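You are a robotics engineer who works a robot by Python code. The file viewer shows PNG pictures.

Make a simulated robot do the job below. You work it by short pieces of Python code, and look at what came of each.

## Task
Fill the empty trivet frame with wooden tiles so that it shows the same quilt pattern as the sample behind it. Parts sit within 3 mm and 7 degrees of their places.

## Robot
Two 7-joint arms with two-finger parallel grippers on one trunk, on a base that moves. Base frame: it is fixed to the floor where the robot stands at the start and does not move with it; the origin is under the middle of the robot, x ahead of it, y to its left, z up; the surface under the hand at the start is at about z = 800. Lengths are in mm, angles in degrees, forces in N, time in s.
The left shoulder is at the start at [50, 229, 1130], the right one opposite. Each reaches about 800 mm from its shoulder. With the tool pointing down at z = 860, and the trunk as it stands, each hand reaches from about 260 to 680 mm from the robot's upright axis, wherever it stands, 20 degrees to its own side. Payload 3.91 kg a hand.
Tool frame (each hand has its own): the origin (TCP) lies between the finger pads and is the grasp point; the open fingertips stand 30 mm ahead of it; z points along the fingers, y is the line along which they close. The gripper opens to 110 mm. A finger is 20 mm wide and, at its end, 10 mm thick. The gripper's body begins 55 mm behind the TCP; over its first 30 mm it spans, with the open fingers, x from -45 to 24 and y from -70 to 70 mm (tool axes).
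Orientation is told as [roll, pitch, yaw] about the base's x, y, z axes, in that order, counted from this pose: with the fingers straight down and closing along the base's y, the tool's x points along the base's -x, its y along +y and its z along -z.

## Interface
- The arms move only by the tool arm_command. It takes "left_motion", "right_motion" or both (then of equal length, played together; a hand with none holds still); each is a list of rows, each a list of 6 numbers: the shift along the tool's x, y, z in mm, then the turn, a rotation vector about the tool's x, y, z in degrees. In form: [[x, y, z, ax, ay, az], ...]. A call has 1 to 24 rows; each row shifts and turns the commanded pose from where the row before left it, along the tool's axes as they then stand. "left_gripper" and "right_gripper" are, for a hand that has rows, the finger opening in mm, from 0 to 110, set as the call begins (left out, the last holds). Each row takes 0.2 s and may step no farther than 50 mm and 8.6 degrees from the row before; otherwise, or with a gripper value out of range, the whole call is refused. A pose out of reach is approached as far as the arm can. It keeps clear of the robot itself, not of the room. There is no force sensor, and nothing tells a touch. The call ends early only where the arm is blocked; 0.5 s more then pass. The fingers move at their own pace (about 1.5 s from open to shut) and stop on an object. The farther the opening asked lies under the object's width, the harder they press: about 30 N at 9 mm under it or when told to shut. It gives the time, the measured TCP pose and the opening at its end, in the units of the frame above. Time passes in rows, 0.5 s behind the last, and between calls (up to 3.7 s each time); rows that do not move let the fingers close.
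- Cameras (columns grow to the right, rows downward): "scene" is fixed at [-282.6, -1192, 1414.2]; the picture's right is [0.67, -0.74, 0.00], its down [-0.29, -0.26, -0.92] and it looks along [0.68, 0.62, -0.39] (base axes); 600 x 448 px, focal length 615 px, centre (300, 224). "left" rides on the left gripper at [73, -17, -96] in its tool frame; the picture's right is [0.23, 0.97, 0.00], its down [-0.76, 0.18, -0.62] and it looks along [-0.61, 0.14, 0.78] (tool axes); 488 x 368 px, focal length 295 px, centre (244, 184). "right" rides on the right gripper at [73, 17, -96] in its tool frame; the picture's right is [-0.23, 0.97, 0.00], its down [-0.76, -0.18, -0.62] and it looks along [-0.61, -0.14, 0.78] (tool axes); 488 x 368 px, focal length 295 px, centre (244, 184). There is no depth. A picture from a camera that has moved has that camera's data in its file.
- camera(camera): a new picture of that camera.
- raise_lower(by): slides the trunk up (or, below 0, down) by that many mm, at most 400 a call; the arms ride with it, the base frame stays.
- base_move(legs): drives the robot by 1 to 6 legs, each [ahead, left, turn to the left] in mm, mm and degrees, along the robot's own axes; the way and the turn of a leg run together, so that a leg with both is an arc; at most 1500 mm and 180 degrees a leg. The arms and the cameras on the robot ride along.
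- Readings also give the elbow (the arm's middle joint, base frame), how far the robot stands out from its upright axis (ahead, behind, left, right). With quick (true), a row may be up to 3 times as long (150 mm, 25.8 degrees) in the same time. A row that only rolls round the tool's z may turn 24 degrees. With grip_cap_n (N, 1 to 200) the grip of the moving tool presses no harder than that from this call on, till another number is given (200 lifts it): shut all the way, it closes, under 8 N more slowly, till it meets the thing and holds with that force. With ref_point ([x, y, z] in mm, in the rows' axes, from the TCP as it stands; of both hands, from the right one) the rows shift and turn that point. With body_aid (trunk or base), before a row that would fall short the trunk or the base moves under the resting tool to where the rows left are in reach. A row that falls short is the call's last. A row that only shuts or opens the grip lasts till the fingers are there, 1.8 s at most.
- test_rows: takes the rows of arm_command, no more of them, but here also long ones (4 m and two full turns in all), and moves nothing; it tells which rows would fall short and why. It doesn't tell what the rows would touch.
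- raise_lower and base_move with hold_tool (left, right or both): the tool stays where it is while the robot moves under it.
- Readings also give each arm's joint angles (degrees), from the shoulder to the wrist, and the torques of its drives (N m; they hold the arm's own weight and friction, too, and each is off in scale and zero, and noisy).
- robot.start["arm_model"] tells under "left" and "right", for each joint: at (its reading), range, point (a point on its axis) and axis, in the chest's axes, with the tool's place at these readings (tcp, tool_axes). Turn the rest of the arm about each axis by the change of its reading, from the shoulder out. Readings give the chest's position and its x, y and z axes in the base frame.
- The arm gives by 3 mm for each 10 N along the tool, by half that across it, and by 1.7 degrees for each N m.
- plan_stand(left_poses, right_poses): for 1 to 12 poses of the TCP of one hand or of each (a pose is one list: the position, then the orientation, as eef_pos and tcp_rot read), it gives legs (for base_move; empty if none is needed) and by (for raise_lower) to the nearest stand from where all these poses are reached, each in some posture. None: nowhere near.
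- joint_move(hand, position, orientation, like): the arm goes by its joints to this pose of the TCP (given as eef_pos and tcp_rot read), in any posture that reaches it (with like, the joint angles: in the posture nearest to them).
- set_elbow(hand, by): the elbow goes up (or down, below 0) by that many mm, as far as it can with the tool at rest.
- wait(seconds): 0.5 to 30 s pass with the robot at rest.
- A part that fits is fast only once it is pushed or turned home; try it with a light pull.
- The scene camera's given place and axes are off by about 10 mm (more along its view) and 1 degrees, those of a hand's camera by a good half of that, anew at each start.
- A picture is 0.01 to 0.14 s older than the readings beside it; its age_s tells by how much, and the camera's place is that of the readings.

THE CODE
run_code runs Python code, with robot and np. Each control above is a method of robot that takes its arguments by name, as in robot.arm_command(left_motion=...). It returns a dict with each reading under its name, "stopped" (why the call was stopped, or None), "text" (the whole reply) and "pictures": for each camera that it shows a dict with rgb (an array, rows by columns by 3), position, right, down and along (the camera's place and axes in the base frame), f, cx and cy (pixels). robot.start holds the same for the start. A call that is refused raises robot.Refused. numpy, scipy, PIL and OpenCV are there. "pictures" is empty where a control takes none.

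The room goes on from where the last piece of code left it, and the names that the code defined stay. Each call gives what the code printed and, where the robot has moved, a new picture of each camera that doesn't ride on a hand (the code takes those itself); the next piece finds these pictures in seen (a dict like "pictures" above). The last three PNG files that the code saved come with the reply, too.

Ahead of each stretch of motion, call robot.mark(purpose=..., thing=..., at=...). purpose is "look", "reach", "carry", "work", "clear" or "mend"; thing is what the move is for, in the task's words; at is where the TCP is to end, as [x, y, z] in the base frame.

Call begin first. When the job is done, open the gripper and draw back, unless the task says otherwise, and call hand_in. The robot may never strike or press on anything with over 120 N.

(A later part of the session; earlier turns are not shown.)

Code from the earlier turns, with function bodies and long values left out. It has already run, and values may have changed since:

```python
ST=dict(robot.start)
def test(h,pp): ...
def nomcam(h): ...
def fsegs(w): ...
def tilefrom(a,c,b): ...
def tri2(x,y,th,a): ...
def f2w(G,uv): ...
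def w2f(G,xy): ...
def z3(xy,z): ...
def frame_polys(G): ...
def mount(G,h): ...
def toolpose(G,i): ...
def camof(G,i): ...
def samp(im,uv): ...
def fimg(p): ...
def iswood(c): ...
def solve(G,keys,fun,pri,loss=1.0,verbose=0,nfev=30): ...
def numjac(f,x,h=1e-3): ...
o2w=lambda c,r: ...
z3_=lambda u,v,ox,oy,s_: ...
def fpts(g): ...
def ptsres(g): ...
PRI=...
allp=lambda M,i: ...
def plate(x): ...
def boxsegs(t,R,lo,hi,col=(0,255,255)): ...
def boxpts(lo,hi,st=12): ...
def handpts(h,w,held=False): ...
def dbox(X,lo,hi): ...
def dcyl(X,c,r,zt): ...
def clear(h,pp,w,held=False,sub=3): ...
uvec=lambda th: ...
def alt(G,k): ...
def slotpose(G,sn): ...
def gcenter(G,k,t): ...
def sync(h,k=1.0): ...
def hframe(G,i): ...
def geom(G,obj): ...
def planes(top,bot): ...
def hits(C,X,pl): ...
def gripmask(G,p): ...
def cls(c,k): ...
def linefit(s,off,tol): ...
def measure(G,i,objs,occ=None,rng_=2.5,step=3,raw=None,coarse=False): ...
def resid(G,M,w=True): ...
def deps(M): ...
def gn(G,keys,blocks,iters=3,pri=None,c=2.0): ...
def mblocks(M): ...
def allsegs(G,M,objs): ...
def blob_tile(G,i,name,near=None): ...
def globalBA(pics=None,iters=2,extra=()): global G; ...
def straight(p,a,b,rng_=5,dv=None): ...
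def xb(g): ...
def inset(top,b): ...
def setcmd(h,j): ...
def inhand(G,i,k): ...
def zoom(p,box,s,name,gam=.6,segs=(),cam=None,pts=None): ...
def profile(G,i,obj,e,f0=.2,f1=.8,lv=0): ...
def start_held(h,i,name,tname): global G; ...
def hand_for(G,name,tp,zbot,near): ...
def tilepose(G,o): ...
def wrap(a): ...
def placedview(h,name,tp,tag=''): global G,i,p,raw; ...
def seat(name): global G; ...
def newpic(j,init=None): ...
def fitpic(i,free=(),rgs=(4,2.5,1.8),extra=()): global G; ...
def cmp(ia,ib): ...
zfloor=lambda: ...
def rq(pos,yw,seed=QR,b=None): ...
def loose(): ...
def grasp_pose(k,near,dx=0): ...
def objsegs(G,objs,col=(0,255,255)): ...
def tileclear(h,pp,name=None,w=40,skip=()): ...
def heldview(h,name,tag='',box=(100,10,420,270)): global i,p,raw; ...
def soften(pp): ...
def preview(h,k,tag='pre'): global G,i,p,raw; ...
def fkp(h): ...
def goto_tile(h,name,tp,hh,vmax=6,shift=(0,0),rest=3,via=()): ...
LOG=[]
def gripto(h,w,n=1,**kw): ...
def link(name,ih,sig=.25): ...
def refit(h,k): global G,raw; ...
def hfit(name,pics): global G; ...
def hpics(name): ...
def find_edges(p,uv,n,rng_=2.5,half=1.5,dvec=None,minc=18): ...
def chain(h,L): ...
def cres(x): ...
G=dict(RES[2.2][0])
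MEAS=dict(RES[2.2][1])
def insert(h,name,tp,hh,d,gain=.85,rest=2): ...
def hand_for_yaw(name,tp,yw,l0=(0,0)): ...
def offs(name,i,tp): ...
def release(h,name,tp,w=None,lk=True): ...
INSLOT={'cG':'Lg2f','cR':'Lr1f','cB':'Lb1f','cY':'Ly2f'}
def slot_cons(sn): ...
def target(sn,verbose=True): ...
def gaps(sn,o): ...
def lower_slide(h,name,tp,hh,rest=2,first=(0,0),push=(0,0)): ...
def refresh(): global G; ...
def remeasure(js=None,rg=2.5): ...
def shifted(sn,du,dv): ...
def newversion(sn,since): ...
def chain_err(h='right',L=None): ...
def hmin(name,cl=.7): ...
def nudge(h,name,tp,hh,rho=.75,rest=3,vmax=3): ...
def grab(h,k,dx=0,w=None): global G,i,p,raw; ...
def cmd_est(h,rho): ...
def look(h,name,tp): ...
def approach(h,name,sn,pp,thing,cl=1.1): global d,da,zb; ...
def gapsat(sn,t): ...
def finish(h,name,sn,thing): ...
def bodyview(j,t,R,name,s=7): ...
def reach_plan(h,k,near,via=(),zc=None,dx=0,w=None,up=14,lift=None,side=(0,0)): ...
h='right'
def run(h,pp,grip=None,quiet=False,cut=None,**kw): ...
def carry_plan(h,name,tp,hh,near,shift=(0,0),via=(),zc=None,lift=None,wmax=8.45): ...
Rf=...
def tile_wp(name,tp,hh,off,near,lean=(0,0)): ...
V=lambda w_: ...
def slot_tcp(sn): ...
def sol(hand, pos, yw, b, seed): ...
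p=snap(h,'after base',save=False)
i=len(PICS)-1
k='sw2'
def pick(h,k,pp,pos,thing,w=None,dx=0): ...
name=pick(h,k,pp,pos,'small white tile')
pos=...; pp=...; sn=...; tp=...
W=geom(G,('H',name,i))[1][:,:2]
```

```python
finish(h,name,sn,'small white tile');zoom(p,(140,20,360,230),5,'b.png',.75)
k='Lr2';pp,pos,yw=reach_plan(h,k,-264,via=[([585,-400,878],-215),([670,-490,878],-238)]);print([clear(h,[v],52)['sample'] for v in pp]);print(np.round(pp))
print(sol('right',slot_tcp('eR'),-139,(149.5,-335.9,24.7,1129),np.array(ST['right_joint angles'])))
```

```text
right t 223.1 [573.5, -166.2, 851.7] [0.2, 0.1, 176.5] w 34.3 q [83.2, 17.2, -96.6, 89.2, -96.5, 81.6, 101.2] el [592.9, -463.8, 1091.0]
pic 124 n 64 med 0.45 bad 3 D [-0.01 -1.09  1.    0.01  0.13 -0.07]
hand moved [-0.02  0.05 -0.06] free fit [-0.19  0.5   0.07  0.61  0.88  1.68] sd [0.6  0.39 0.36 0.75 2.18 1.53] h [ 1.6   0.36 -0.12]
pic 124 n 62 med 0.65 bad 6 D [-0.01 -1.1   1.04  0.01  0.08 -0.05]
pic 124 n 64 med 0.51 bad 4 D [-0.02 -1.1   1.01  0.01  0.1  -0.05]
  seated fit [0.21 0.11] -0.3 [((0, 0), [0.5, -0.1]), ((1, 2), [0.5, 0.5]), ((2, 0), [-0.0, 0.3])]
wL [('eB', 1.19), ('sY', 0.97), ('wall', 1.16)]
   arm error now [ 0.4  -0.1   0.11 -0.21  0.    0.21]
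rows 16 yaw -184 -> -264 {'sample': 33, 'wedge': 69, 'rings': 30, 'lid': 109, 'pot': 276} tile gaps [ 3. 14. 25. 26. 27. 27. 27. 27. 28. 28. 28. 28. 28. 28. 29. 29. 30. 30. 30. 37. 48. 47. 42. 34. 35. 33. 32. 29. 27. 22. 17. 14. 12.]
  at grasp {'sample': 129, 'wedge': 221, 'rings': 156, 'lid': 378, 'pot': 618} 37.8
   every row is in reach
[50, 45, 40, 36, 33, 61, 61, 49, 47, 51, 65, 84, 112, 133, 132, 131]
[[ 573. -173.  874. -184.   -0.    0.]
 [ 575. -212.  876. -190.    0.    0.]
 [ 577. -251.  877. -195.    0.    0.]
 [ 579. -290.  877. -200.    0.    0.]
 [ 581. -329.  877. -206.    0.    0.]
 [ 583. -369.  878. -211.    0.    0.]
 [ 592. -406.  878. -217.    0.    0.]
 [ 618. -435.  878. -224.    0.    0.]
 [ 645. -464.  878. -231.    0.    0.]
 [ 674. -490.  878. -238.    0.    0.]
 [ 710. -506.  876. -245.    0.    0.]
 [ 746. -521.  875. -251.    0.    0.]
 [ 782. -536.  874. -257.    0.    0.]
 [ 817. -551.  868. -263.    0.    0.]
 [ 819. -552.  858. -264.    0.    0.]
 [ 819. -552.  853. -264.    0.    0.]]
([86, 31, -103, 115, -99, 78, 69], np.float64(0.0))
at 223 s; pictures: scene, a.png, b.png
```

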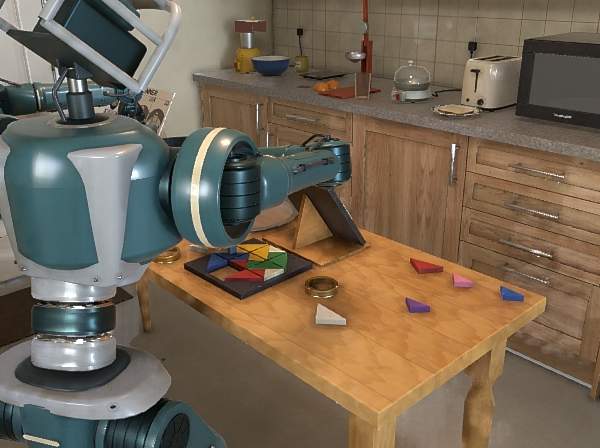

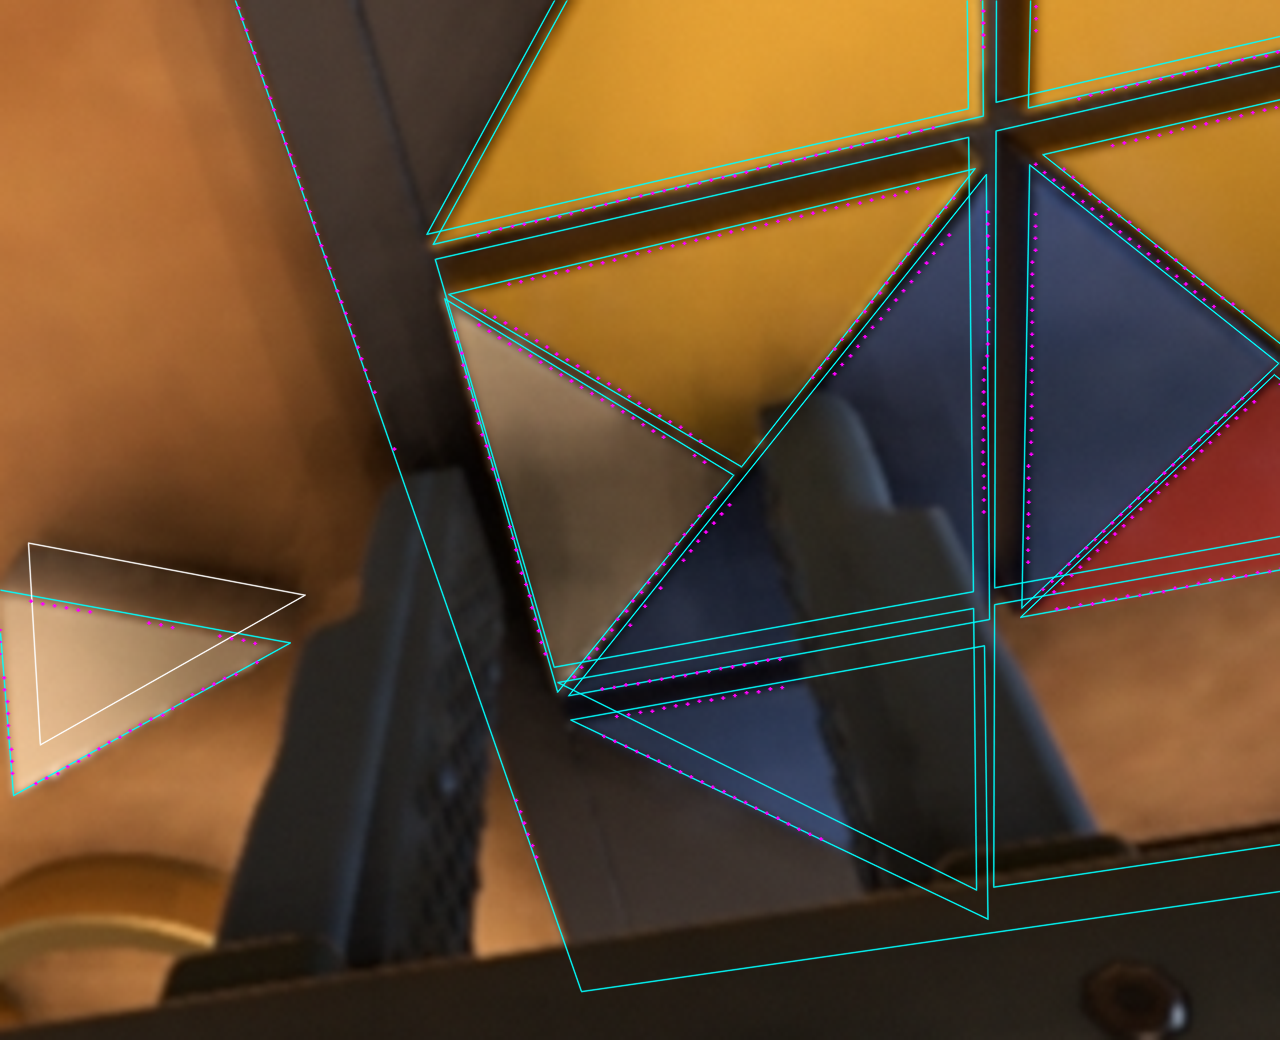

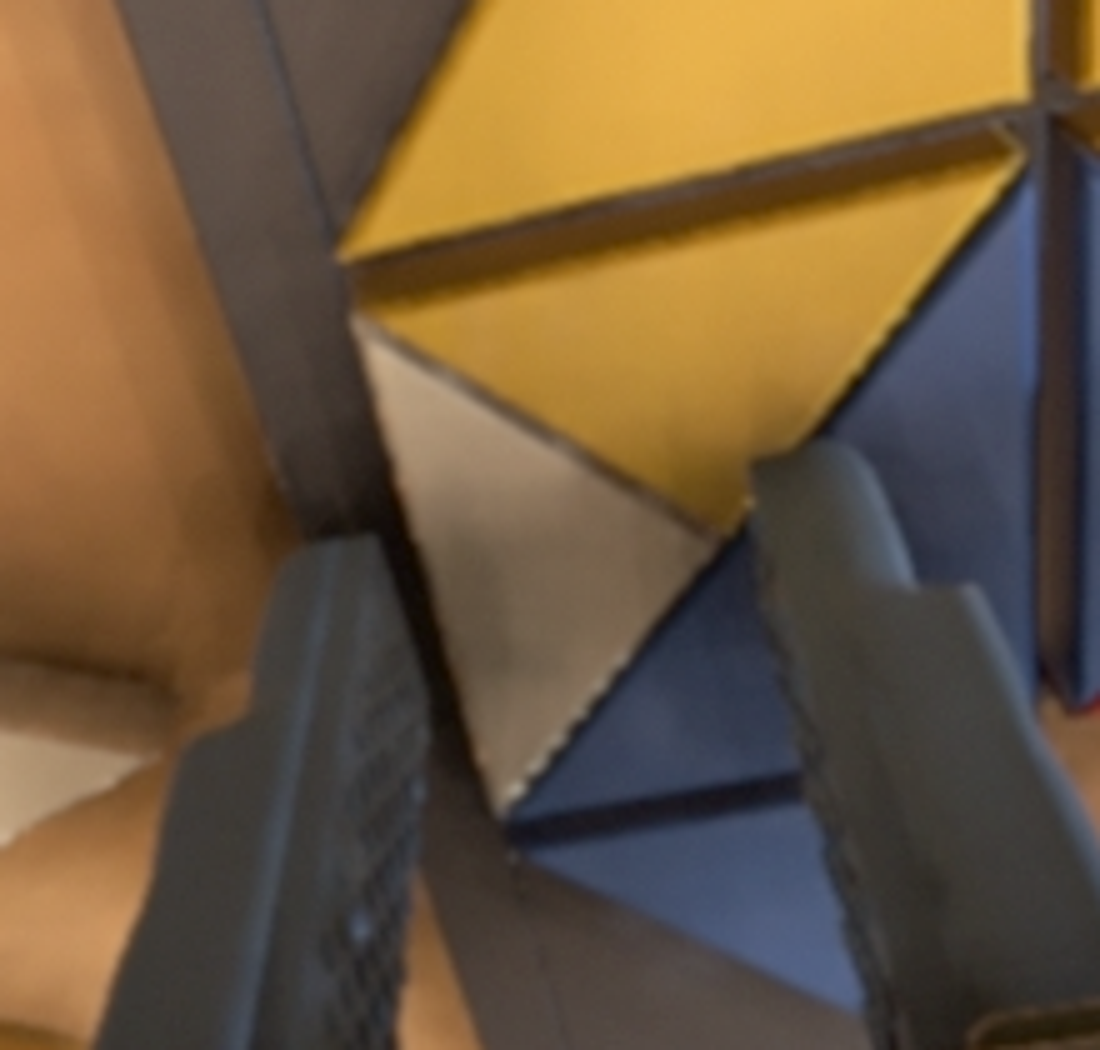

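```python
name=pick(h,k,pp,pos,'large red tile')
if name:
    PRI['H'+name][0][3]=G['H'+name][3];PRI['H'+name][1][3]=.5
    sn='eR';tp=shifted(sn,-.35,.35);print(gapsat(sn,tp))
    pp,pos,yw=carry_plan(h,name,tp,9.0,-139,shift=-uvec(tp[2])*.5,via=[([620,-455,880],-205)]);test(h,pp);print(np.round(pp))
```

```text
right t 226.7 [817.7, -553.3, 853.5] [-0.2, -0.2, 96.1] w 52.0 q [81.3, 59.6, -92.9, 65.1, -89.5, 78.4, 114.2] el [553.3, -683.7, 1103.3]
  err [-1.7 -1.3  0.2] [ 0.22 -0.18 -0.05]
pic 125 n 8 med 0.48 bad 0 D [ 0.2   0.82 -0.25  0.02 -0.01 -0.04]
  in hand [  0.15 -21.85  90.16 -11.68] [((0, 0), [-0.0, 0.1]), ((1, 2), [-0.3, -0.3]), ((1, 1), [0.1, 0.3]), ((2, 0), [0.4, -0.2])]
   arm error now [-0.97 -0.21  0.17  0.19 -0.17 -0.02]
pic 126 n 8 med 0.41 bad 0 D [-0.86 -0.31 -0.28  0.01 -0.   -0.  ]
  before closing [ -0.12 -20.21  90.13   3.14]
right t 229.1 [820.6, -551.4, 839.0] [0.2, 0.1, 96.1] w 41.0 q [79.7, 58.3, -93.1, 62.9, -89.4, 77.2, 113.4] el [556.2, -676.0, 1095.4]
pic 127 n 8 med 0.33 bad 0 D [-0.   -0.   -0.15  0.01 -0.01  0.  ]
   arm error now [ 0.7   0.51 -0.32 -0.04  0.11 -0.14]
H [ -0.04 -20.42  90.04   2.77  -0.03   0.  ] sd [0.23 0.08 0.11 0.33 0.31 0.22] [((0, 0), [-0.0, 0.0]), ((1, 2), [-0.4, -0.4]), ((1, 1), [0.1, 0.1]), ((2, 0), [0.1, -0.1])]
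[('wall', 1.069720764600703), ('wall', 1.0697207646006746), ('free', 0.22474601777014414), ('free', 0.22474601777014414)]
rows 18 yaw -264 -> -139 {'sample': 24, 'wedge': 94, 'rings': 32, 'lid': 178, 'pot': 349} tile gaps [18. 18. 19. 30. 42. 57. 63. 49. 38. 38. 39. 43. 35. 24. 23. 23. 23. 23. 23. 23. 21. 21. 21. 21. 21. 21. 21. 21. 21. 21. 21. 17. 13.  8.  4.  4.  4.]
  sample [132, 118, 89, 65, 51, 44, 54, 54, 61, 49, 24, 32, 45, 62, 81, 102, 102, 102]
18 rows: every row is in reach
[[ 819. -551.  864. -262.   -0.    0.]
 [ 796. -539.  880. -254.    0.    0.]
 [ 766. -525.  880. -246.    0.    0.]
 [ 737. -511.  880. -238.    0.    0.]
 [ 708. -497.  880. -230.    0.    0.]
 [ 678. -483.  880. -221.    0.    0.]
 [ 649. -469.  880. -213.    0.    0.]
 [ 622. -453.  880. -205.    0.    0.]
 [ 607. -430.  880. -197.    0.    0.]
 [ 595. -405.  880. -188.    0.    0.]
 [ 582. -380.  880. -180.    0.    0.]
 [ 570. -355.  880. -172.    0.    0.]
 [ 557. -330.  880. -164.    0.    0.]
 [ 545. -305.  880. -155.    0.    0.]
 [ 532. -281.  880. -147.    0.    0.]
 [ 520. -256.  872. -139.    0.    0.]
 [ 520. -256.  861. -139.    0.    0.]
 [ 519. -256.  856. -139.    0.    0.]]
at 229 s; pictures: scene, a.png
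```

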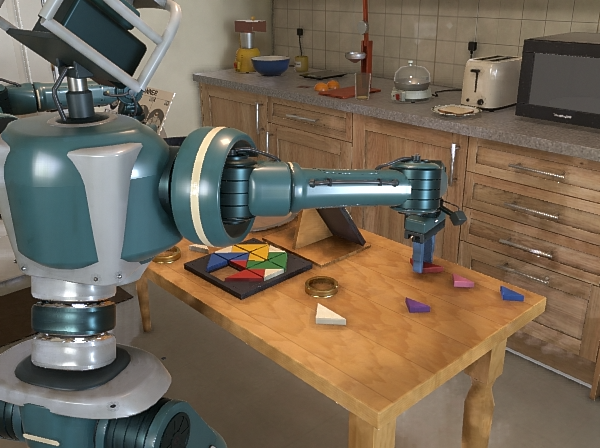

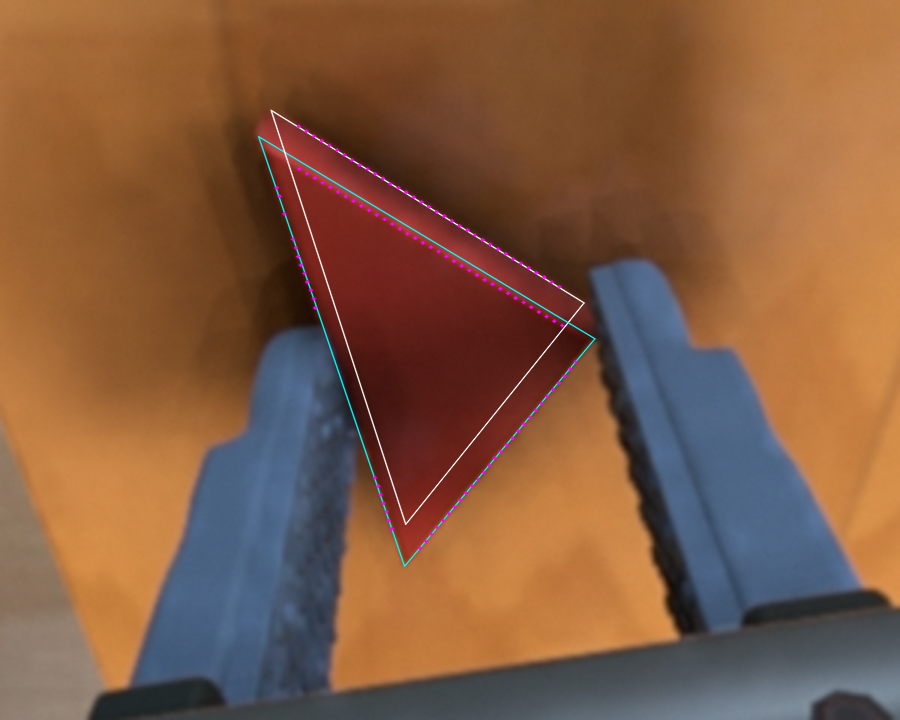

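```python
pp,pos,yw=carry_plan(h,name,tp,9.0,-139,shift=-uvec(tp[2])*.5,via=[([610,-455,880],-205)])
approach(h,name,sn,pp,'large red tile',cl=.9);print(G['H'+name])
W=geom(G,('H',name,i))[1][:,:2];print((W-G['F'][:2])@Rf-[-63.06,0])
```

```text
rows 18 yaw -264 -> -139 {'sample': 30, 'wedge': 97, 'rings': 32, 'lid': 178, 'pot': 349} tile gaps [18. 18. 19. 31. 43. 58. 61. 46. 38. 37. 39. 41. 30. 23. 23. 23. 23. 23. 23. 23. 21. 21. 21. 21. 21. 21. 21. 21. 21. 21. 21. 17. 13.  8.  4.  4.  4.]
  sample [132, 118, 88, 65, 52, 48, 59, 61, 70, 51, 30, 37, 48, 64, 82, 102, 102, 102]
right t 233.2 [519.2, -255.3, 855.9] [-0.1, 0.4, -139.0] w 41.0 q [83.6, 31.7, -99.2, 115.1, -100.6, 80.9, 68.4] el [598.4, -541.8, 1095.7]
  err [-0.2  0.4  0.2] [ 0.34 -0.24 -0.06]
pic 128 n 62 med 1.17 bad 10 D [ 0.02 -0.46 -0.43 -0.17 -0.08  0.09]
  held: [((0, 0), [0.9, 1.0]), ((1, 2), [-1.0, -0.9]), ((1, 1), [0.4, 0.2]), ((2, 0), [-1.0, 0.0])]
off [-0.35  0.36] -0.02 h [8.65 8.95 9.1 ] tips above floor 18.3
  slot [('wall', 1.07), ('wall', 1.07), ('free', 0.22), ('free', 0.22)]
   arm error now [ 0.16  0.16 -0.09  0.19 -0.24 -0.03]
   step [ 0.59 -0.08 -2.75]
pic 129 n 64 med 0.83 bad 7 D [ 0.52 -1.81  0.71 -0.1  -0.06  0.03]
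  held: [((0, 0), [0.7, 0.8]), ((1, 2), [-0.6, -0.7]), ((1, 1), [0.2, 0.2]), ((2, 0), [-1.0, 0.1])]
off [ 0.12 -0.17] -0.32 h [6.41 6.64 6.75] tips above floor 15.7
[('wall', 0.81), ('wall', 0.72), ('free', 0.2), ('free', 0.2)] [12.89, -0.54, 5.2, 1.12, 0.01, 0.07, -0.08]
[  0.15 -20.22  89.84   3.12   0.07  -0.14]
[[-28.68 -28.9 ]
 [ 29.03 -29.25]
 [ 29.38  28.46]]
at 234 s; pictures: scene, a.png, b.png
```

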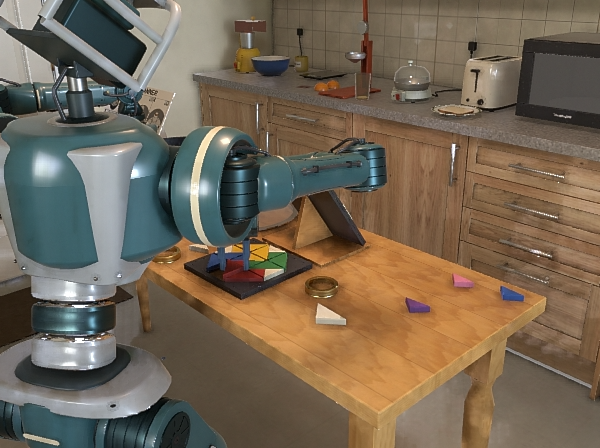

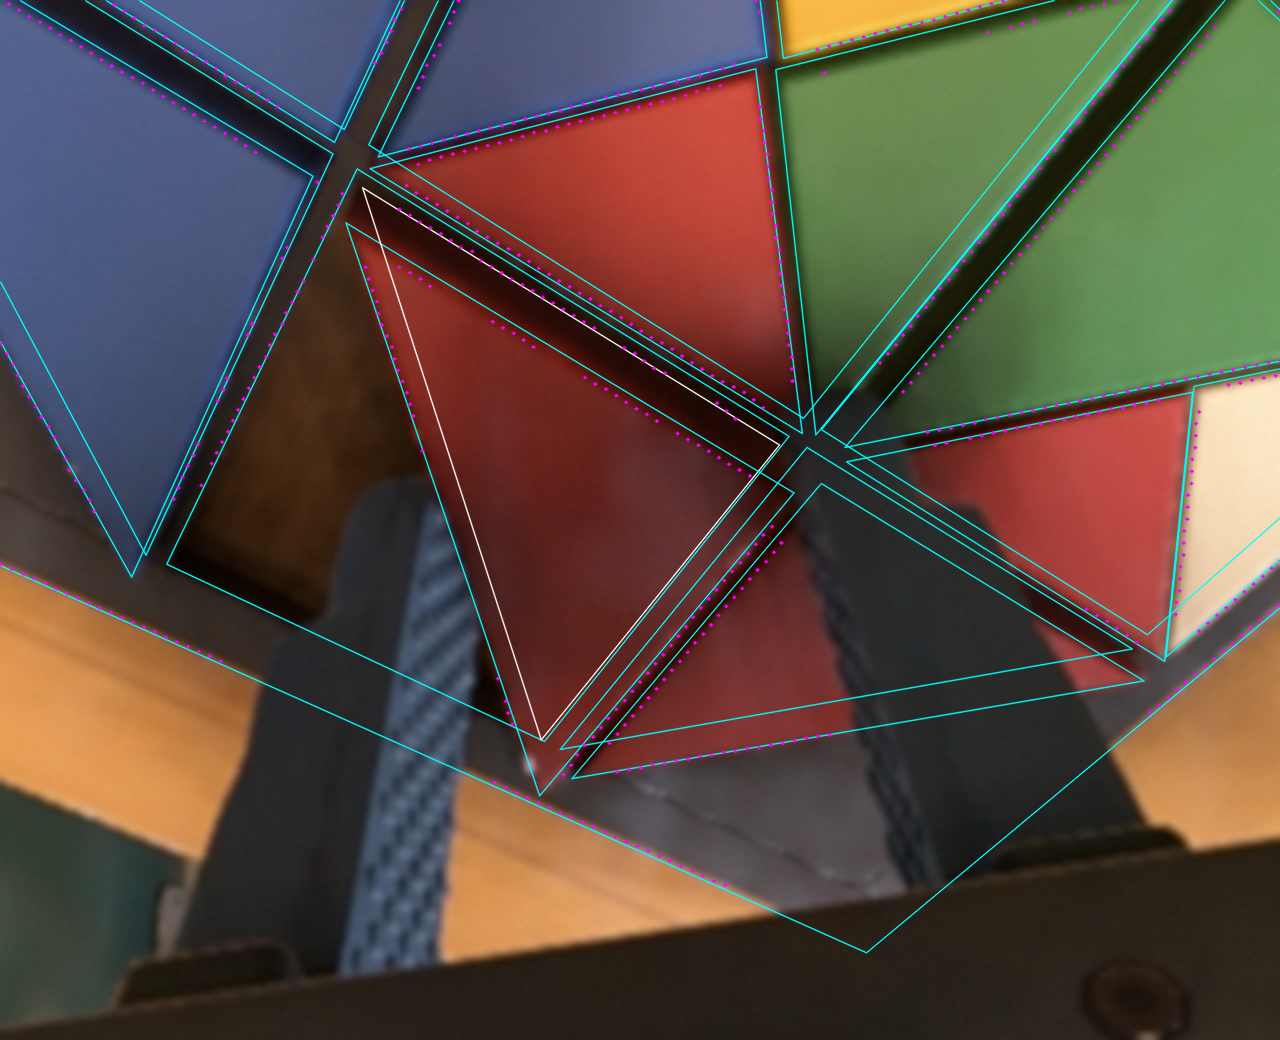

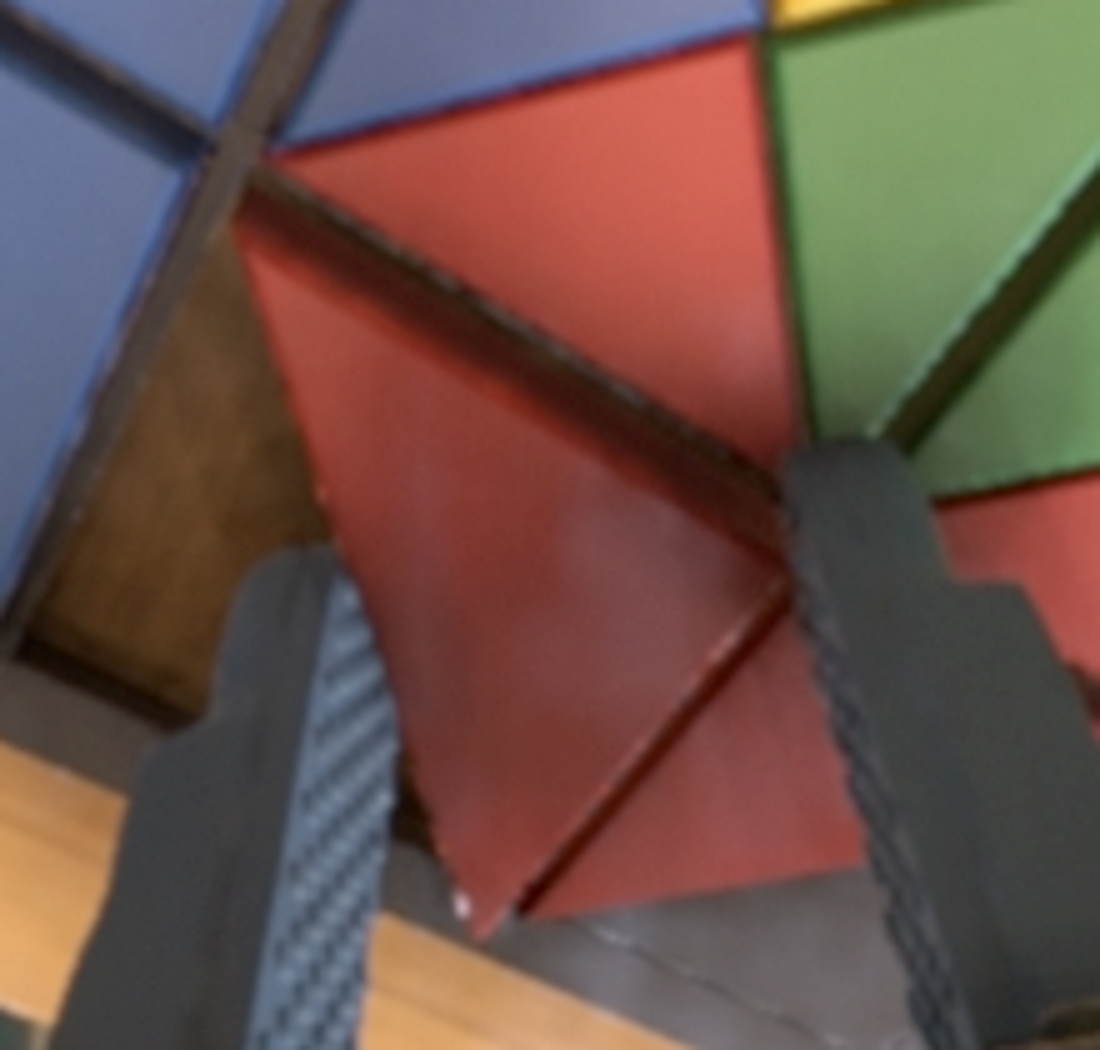

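```python
print([e['tq'] for e in LOG[-2:]])
tp=shifted(sn,-.45,.6)
nudge(h,name,tp,hmin(name,.8),rho=.8,rest=3)
d,da,zb=look(h,name,tp);gg=gaps(sn,('H',name,i));print(gg,ST[h+'_joint torques'])
W=geom(G,('H',name,i))[1][:,:2];print((W-G['F'][:2])@Rf-[-63.06,0])
if .9<=gg[0][1]<=1.9 and .6<=gg[1][1]<=1.7:
    finish(h,name,sn,'large red tile');zoom(p,(140,20,360,230),5,'b.png',.75)
```

```text
[[12.64, 0.51, 5.1, 1.21, 0.04, 0.01, -0.09], [12.89, -0.54, 5.2, 1.12, 0.01, 0.07, -0.08]]
   arm error now [-0.02 -0.05  0.1   0.27 -0.35 -0.18]
   step [ 0.    0.56 -0.17]
pic 130 n 62 med 0.68 bad 7 D [ 0.48 -1.58  0.55 -0.06 -0.08  0.02]
  held: [((0, 0), [0.3, 0.1]), ((1, 2), [-0.5, -0.6]), ((1, 1), [0.6, 0.3]), ((2, 0), [-0.2, 0.4])]
off [-0.08 -0.37] 0.23 h [6.79 6.58 6.13] tips above floor 15.6
[('wall', 0.79), ('wall', 1.15), ('free', 0.04), ('free', 0.04)] [13.17, 0.19, 5.38, 1.06, 0.04, 0.12, -0.05]
[[-28.8  -29.25]
 [ 28.92 -29.05]
 [ 28.71  28.66]]
at 235 s; pictures: scene, a.png, b.png
```

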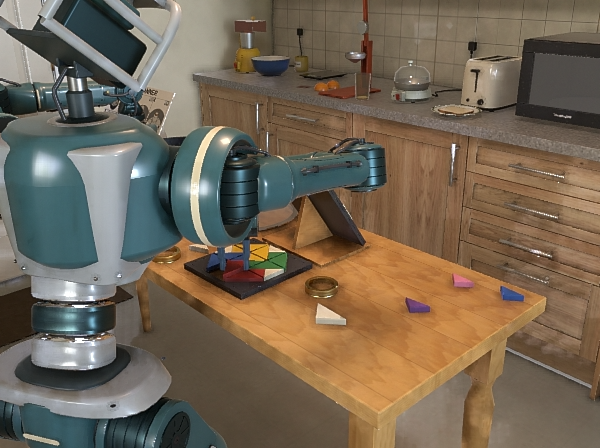

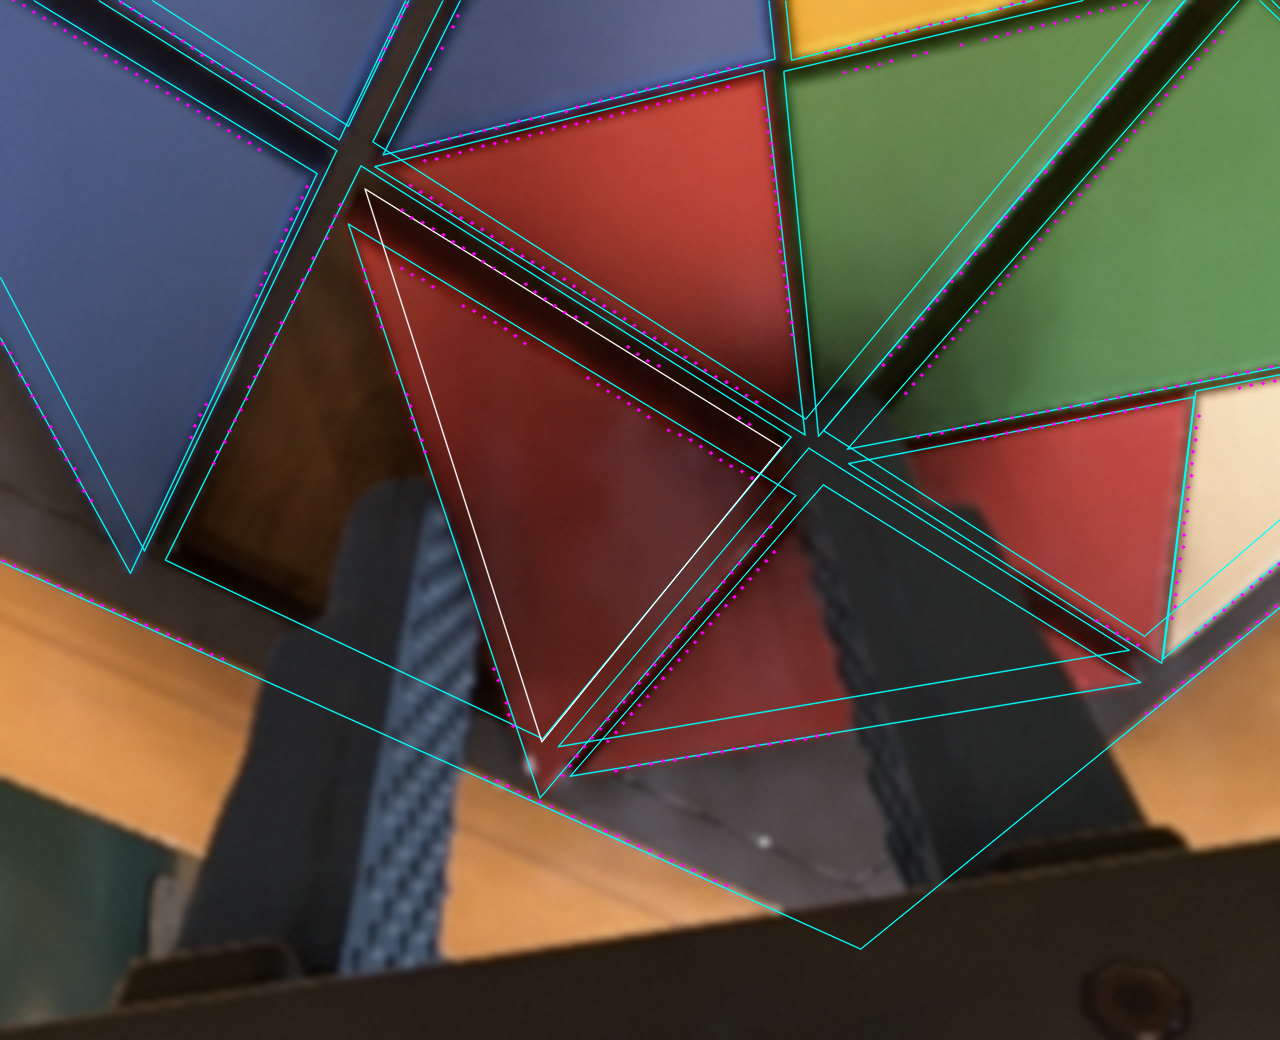

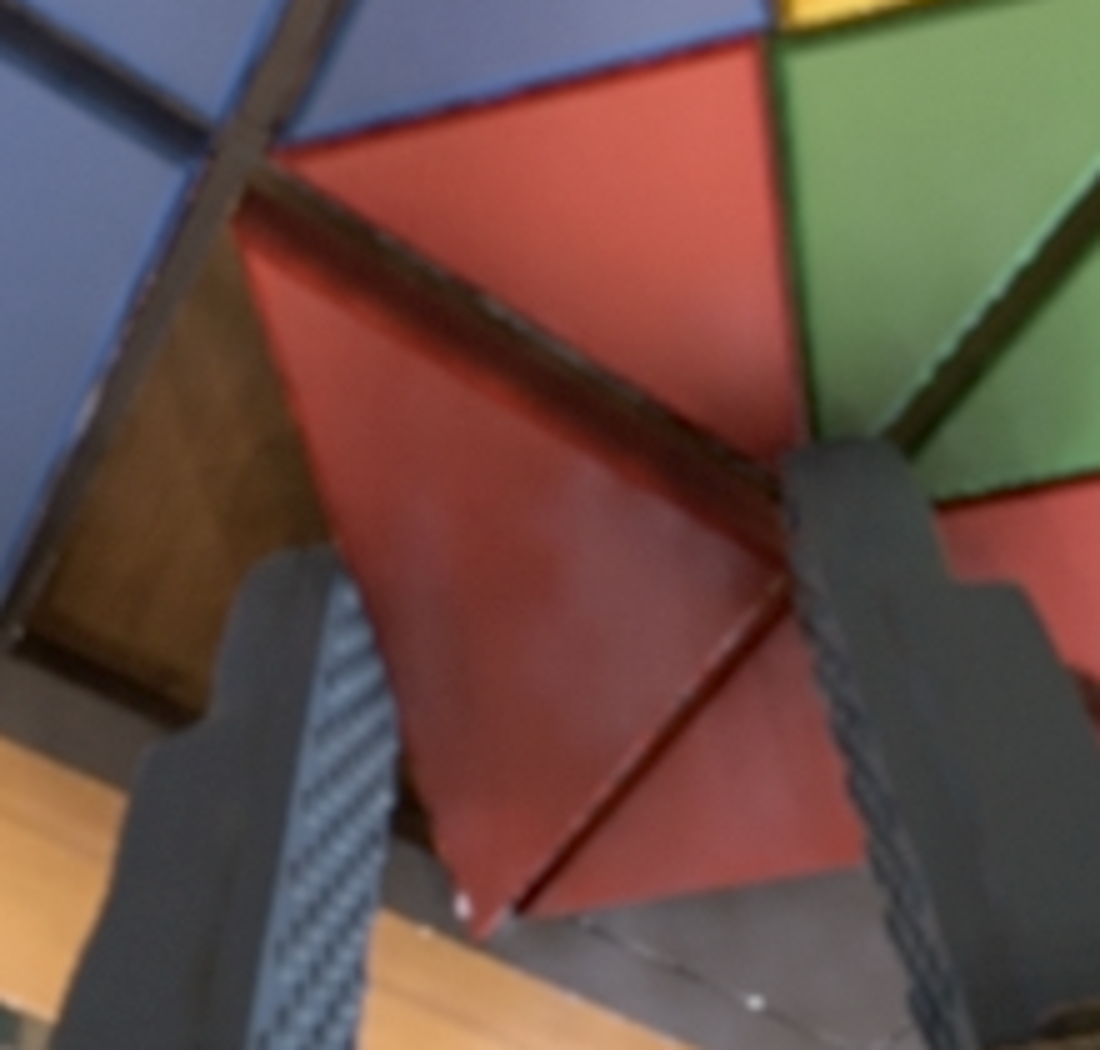

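```python
finish(h,name,sn,'large red tile');zoom(p,(140,20,360,230),5,'b.png',.75)
k='sb2';pp,pos,yw=reach_plan(h,k,-102,via=[([590,-480,878],-122)]);print([clear(h,[v],47)['sample'] for v in pp]);print(np.round(pp));test(h,pp+[np.r_[pos,yw,0,0]])
```

```text
right t 235.6 [519.3, -254.1, 852.2] [0.0, -0.3, -138.5] w 46.9 q [83.3, 31.6, -99.4, 114.5, -100.4, 80.9, 67.6] el [599.3, -542.3, 1093.0]
pic 131 n 60 med 0.54 bad 4 D [ 0.6  -1.69  0.71  0.04 -0.1   0.01]
hand moved [ 0.12 -0.11  0.16] free fit [-0.17  0.06 -0.31  0.3   0.15  0.59] sd [0.43 0.42 0.35 0.67 2.39 0.8 ] h [0.66 0.06 0.17]
pic 131 n 62 med 0.62 bad 6 D [ 0.61 -1.69  0.71  0.05 -0.09  0.02]
pic 131 n 62 med 0.62 bad 6 D [ 0.61 -1.69  0.7   0.05 -0.09  0.02]
  seated fit [-0.36 -0.5 ] 0.04 [((0, 0), [0.1, -0.0]), ((1, 2), [0.4, 0.2]), ((2, 0), [-0.0, 0.1])]
eR [('wall', 0.8), ('wall', 1.47), ('free', 0.09), ('free', 0.09)]
   arm error now [ 0.17 -0.22  0.25  0.05 -0.13  0.1 ]
rows 17 yaw -139 -> -102 {'sample': 42, 'wedge': 103, 'rings': 29, 'lid': 175, 'pot': 348} tile gaps [ 3. 14. 25. 26. 27. 27. 27. 28. 28. 28. 28. 30. 30. 30. 30. 33. 44. 35. 35. 34. 34. 34. 33. 33. 33. 32. 32. 31. 31. 29. 27. 22. 17. 14. 12.]
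  at grasp {'sample': 277, 'wedge': 366, 'rings': 300, 'lid': 526, 'pot': 770} 37.4
   every row is in reach
[100, 86, 73, 60, 47, 45, 59, 73, 96, 123, 152, 182, 214, 247, 280, 279, 279]
[[ 522. -262.  875. -138.   -0.    0.]
 [ 534. -302.  876. -135.    0.    0.]
 [ 547. -342.  877. -132.    0.    0.]
 [ 559. -382.  877. -129.    0.    0.]
 [ 572. -422.  877. -126.    0.    0.]
 [ 584. -461.  878. -123.    0.    0.]
 [ 605. -497.  878. -121.    0.    0.]
 [ 632. -529.  877. -118.    0.    0.]
 [ 659. -560.  876. -116.    0.    0.]
 [ 687. -592.  876. -114.    0.    0.]
 [ 714. -623.  875. -111.    0.    0.]
 [ 741. -655.  874. -109.    0.    0.]
 [ 769. -687.  873. -107.    0.    0.]
 [ 796. -718.  873. -104.    0.    0.]
 [ 823. -749.  869. -102.    0.    0.]
 [ 824. -751.  859. -102.    0.    0.]
 [ 825. -752.  853. -102.    0.    0.]]
18 rows: every row is in reach
at 236 s; pictures: scene, a.png, b.png
```

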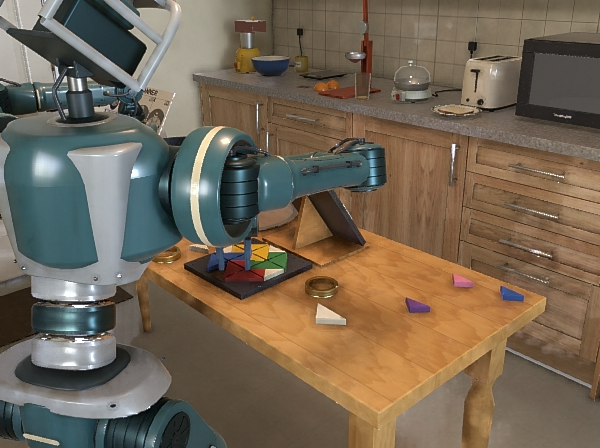

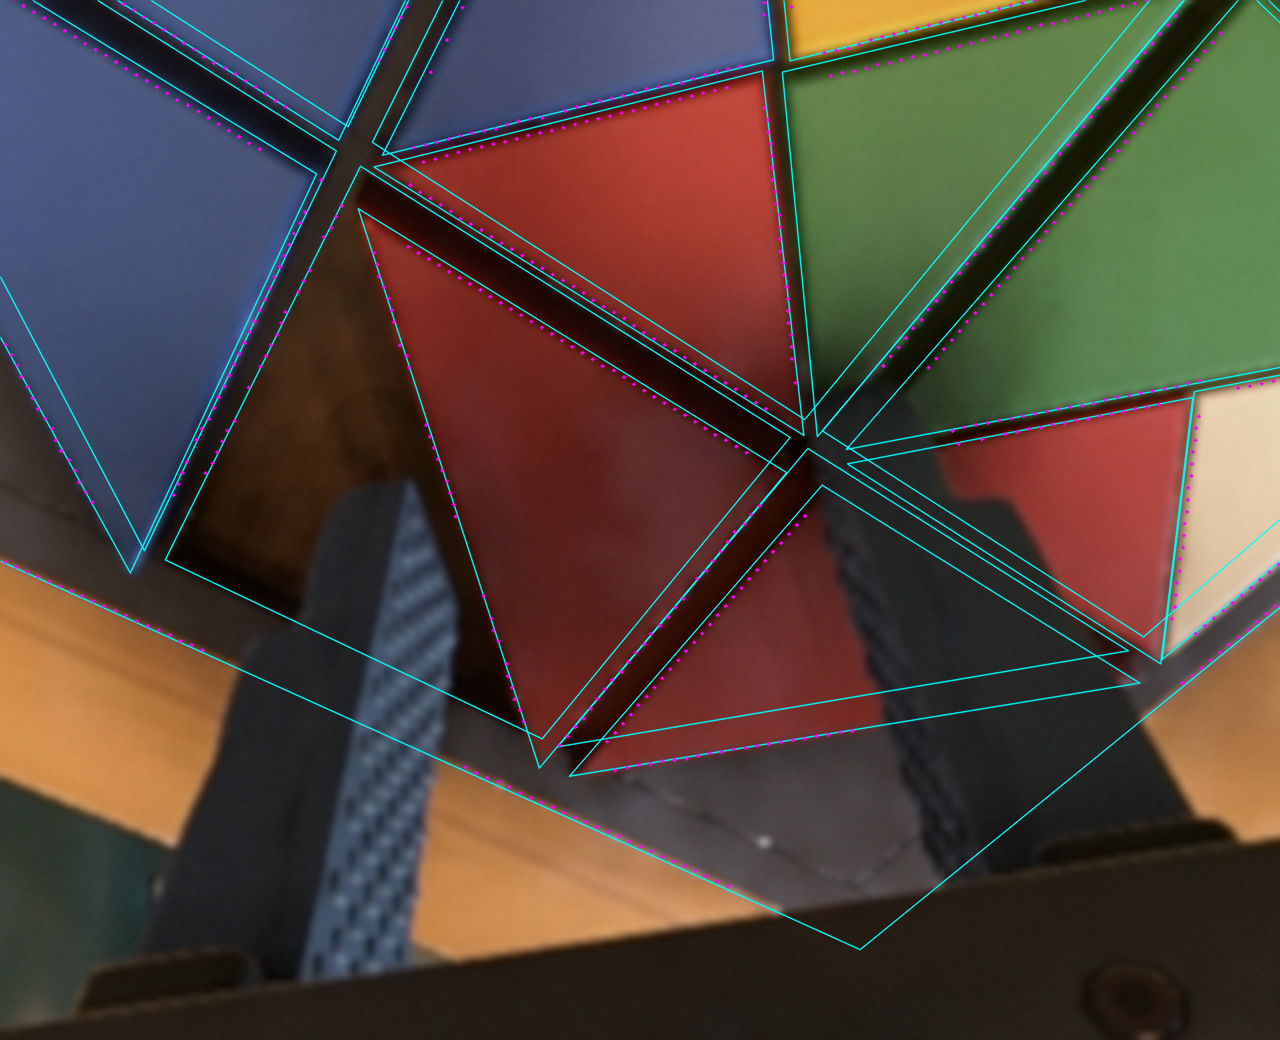

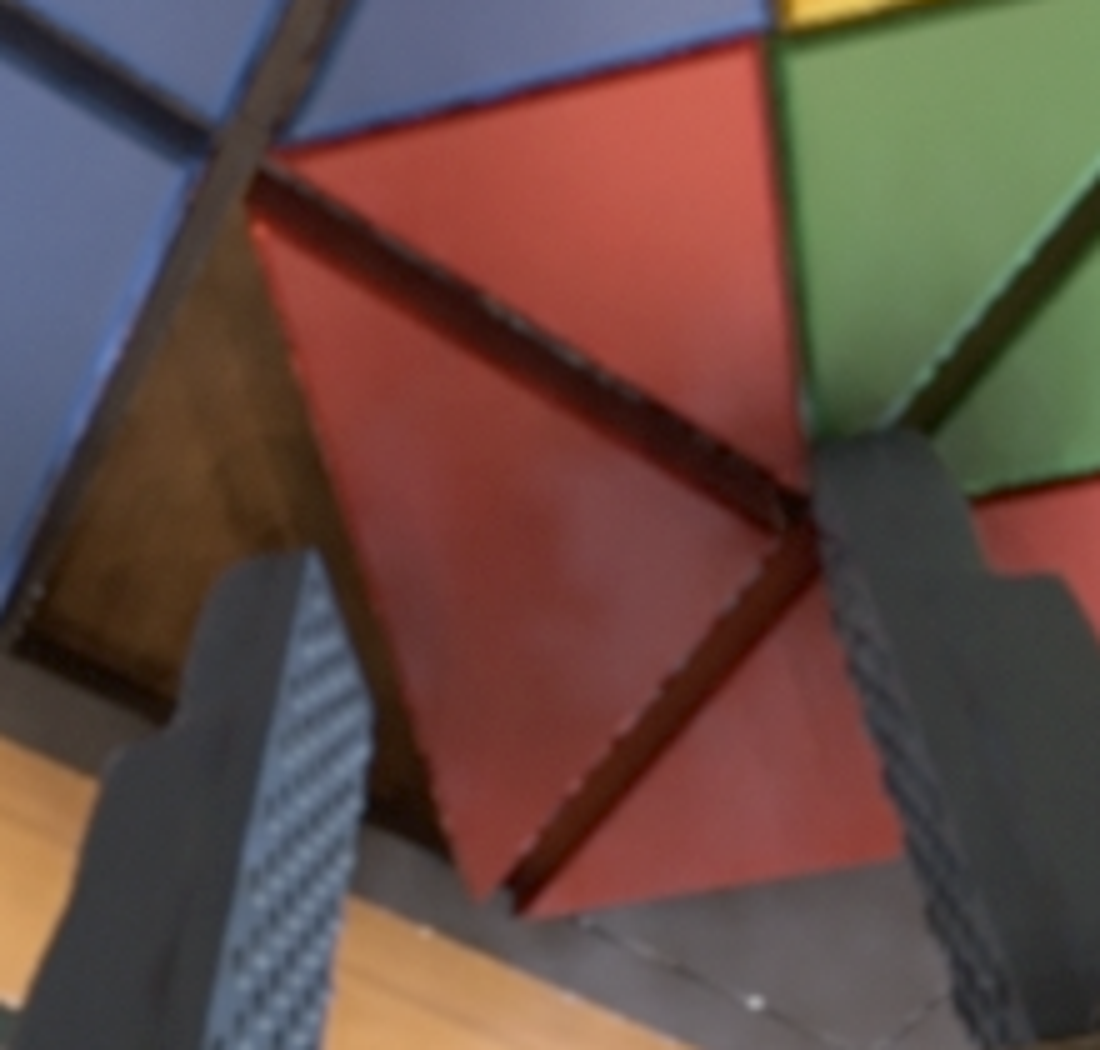

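```python
pp,pos,yw=reach_plan(h,k,-102,via=[([600,-480,878],-122)])
name=pick(h,k,pp,pos,'small blue tile')
if name:
    PRI['H'+name][0][3]=G['H'+name][3];PRI['H'+name][1][3]=.5
    sn='sB';tp=shifted(sn,.25,-.35);print(gapsat(sn,tp))
    pp,pos,yw=carry_plan(h,name,tp,9.5,-4,shift=Rf@[-4.8,.3]);test(h,pp);print(np.round(pp))
```

```text
rows 17 yaw -139 -> -102 {'sample': 34, 'wedge': 99, 'rings': 29, 'lid': 175, 'pot': 348} tile gaps [ 3. 14. 25. 26. 27. 27. 27. 28. 28. 28. 28. 30. 30. 30. 30. 32. 43. 35. 35. 34. 34. 34. 33. 33. 33. 32. 32. 32. 31. 29. 27. 22. 17. 14. 12.]
  at grasp {'sample': 277, 'wedge': 366, 'rings': 300, 'lid': 526, 'pot': 770} 37.4
   every row is in reach
right t 239.6 [825.9, -751.0, 853.0] [-0.2, 0.0, -102.1] w 46.9 q [81.4, 65.9, -98.6, 38.4, -79.1, 77.3, -81.9] el [533.5, -710.6, 1110.9]
  err [ 1.   0.6 -0.3] [ 0.04  0.2  -0.26]
pic 132 n 8 med 0.58 bad 0 D [-0.92 -0.19  0.4   0.    0.01  0.  ]
  in hand [  0.38  14.37 -89.75 -11.74] [((0, 2), [1.2, 1.0]), ((0, 1), [-0.2, -0.1]), ((1, 0), [0.1, -0.1]), ((2, 0), [-0.2, 0.4])]
   arm error now [ 0.24  0.47  0.17  0.06  0.18 -0.25]
pic 133 n 8 med 0.82 bad 0 D [-0.36  1.01  0.75  0.    0.   -0.01]
  before closing [  0.15  14.93 -89.73   2.29]
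right t 241.6 [824.8, -752.4, 838.6] [-0.2, 0.0, -102.1] w 28.4 q [79.2, 65.1, -98.4, 37.0, -78.0, 75.7, -82.7] el [539.1, -708.5, 1098.2]
pic 134 n 8 med 0.6 bad 0 D [ 0.    0.    0.58  0.   -0.   -0.  ]
   arm error now [ 0.03 -0.53 -0.03  0.06  0.25 -0.33]
H [ -0.33  13.89 -89.94   2.4    0.14  -0.03] sd [0.35 0.12 0.14 0.56 0.37 0.29] [((0, 2), [1.4, -0.8]), ((0, 1), [-0.1, -0.0]), ((1, 0), [-0.1, 0.0]), ((2, 0), [-0.7, -0.4])]
[('free', 0.6354778864634625), ('eR', 0.39299745341475045), ('wall', 1.0561885645821292)]
rows 18 yaw -102 -> -4 {'sample': 26, 'wedge': 103, 'rings': 32, 'lid': 179, 'pot': 352} tile gaps [23. 23. 22. 21. 29. 29. 29. 29. 29. 29. 29. 38. 35. 29. 29. 29. 34. 36. 25. 22. 22. 22. 21. 21. 21. 21. 21. 21. 21. 21. 21. 17. 14.  8.  4.  4.  4.]
  sample [279, 249, 211, 171, 132, 99, 71, 69, 51, 40, 26, 53, 83, 114, 146, 172, 172, 171]
18 rows: every row is in reach
[[ 824. -751.  864. -100.   -0.   -0.]
 [ 807. -723.  880.  -94.    0.    0.]
 [ 785. -687.  880.  -87.    0.    0.]
 [ 763. -651.  880.  -81.    0.    0.]
 [ 742. -616.  880.  -75.    0.    0.]
 [ 720. -580.  880.  -68.    0.    0.]
 [ 698. -544.  880.  -62.    0.    0.]
 [ 676. -509.  880.  -55.    0.    0.]
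 [ 655. -473.  880.  -49.    0.    0.]
 [ 633. -438.  880.  -42.    0.    0.]
 [ 611. -402.  880.  -36.    0.    0.]
 [ 589. -366.  880.  -29.    0.    0.]
 [ 568. -331.  880.  -23.    0.    0.]
 [ 546. -295.  880.  -17.    0.    0.]
 [ 524. -259.  880.  -10.    0.    0.]
 [ 504. -226.  873.   -4.    0.    0.]
 [ 503. -225.  862.   -4.    0.    0.]
 [ 503. -225.  857.   -4.    0.    0.]]
at 242 s; pictures: scene, a.png
```

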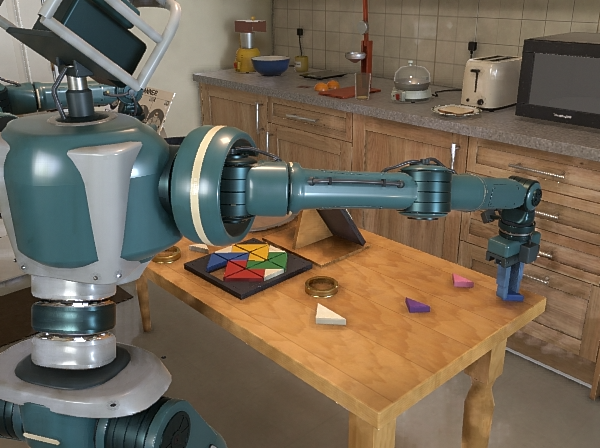

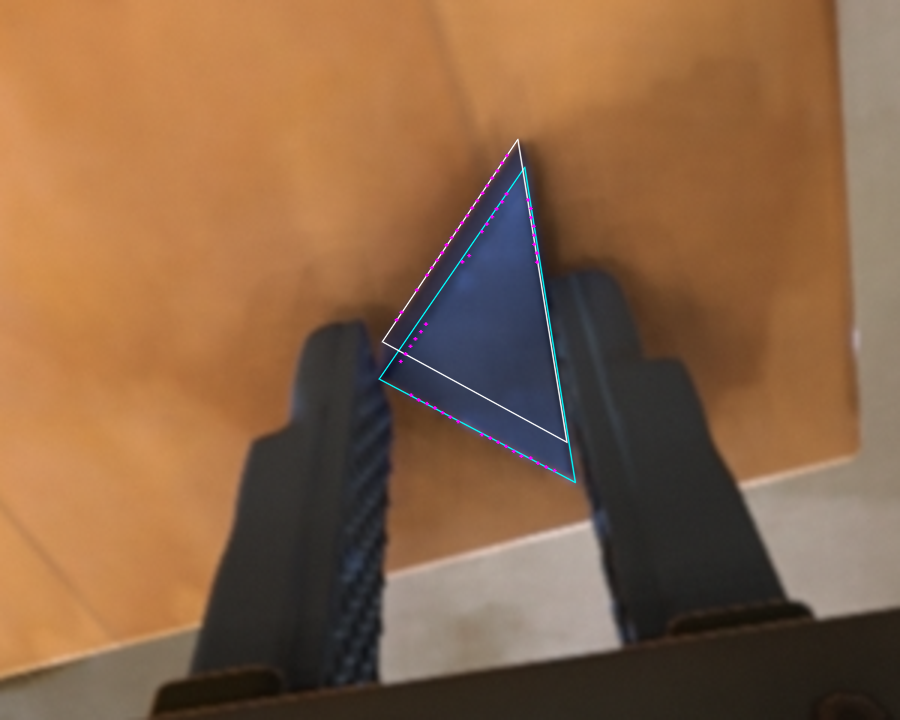

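```python
tp=shifted(sn,.3,-.5)
pp,pos,yw=carry_plan(h,name,tp,9.5,-4,shift=Rf@[-4.8,.3],via=[([610,-420,880],-36)]);r=test(h,pp)
if 'every row' in r['text']:
    approach(h,name,sn,pp,'small blue tile',cl=.9);print(G['H'+name])
    W=geom(G,('H',name,i))[1][:,:2];print((W-G['F'][:2])@Rf-[-63.06,0])
```

```text
rows 18 yaw -102 -> -4 {'sample': 36, 'wedge': 110, 'rings': 32, 'lid': 179, 'pot': 352} tile gaps [23. 23. 22. 21. 29. 29. 29. 29. 29. 29. 29. 38. 31. 29. 29. 29. 36. 32. 23. 22. 22. 22. 22. 21. 21. 21. 21. 21. 21. 21. 21. 17. 14.  8.  3.  4.  4.]
  sample [279, 250, 211, 172, 134, 103, 78, 79, 58, 49, 36, 61, 89, 118, 148, 172, 172, 171]
18 rows: every row is in reach
right t 245.7 [503.2, -225.6, 856.9] [0.0, -0.2, -3.9] w 28.4 q [86.6, 24.9, -101.2, 112.4, -97.9, 79.7, -62.7] el [600.0, -503.6, 1105.5]
  err [ 0.1 -0.6  0.4] [-0.01 -0.2   0.07]
pic 135 n 62 med 0.44 bad 3 D [-1.08 -0.22 -0.15  0.03  0.01 -0.03]
  held: [((0, 2), [-0.8, -0.8]), ((0, 1), [0.1, 0.1]), ((1, 0), [-0.6, -0.8]), ((2, 0), [-0.2, -0.5])]
off [-5.56 -0.15] 0.06 h [9.49 9.47 9.61] tips above floor 19.6
  slot [('free', 0.56), ('eR', 0.23), ('wall', 1.21)]
   arm error now [-0.24 -0.5   0.53  0.01 -0.12 -0.06]
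   step [ 5.43 -0.19 -3.51]
pic 136 n 62 med 0.39 bad 2 D [-1.39  0.5   0.75  0.02  0.02 -0.03]
  held: [((0, 2), [-0.8, -0.9]), ((0, 1), [-0.1, -0.1]), ((1, 0), [-0.5, -0.1]), ((2, 0), [-0.6, 0.1])]
off [-0.61 -0.22] 0.06 h [4.85 4.81 4.92] tips above floor 15.1
[('free', -0.06), ('eR', 0.46), ('wall', 1.43)] [13.2, 0.07, 5.09, 0.89, 0.04, 0.07, -0.1]
[ -0.2   13.93 -89.92   2.02   0.14   0.1 ]
[[-28.67  28.64]
 [ -0.28   0.28]
 [ 28.09  28.67]]
at 247 s; pictures: scene, a.png, b.png
```

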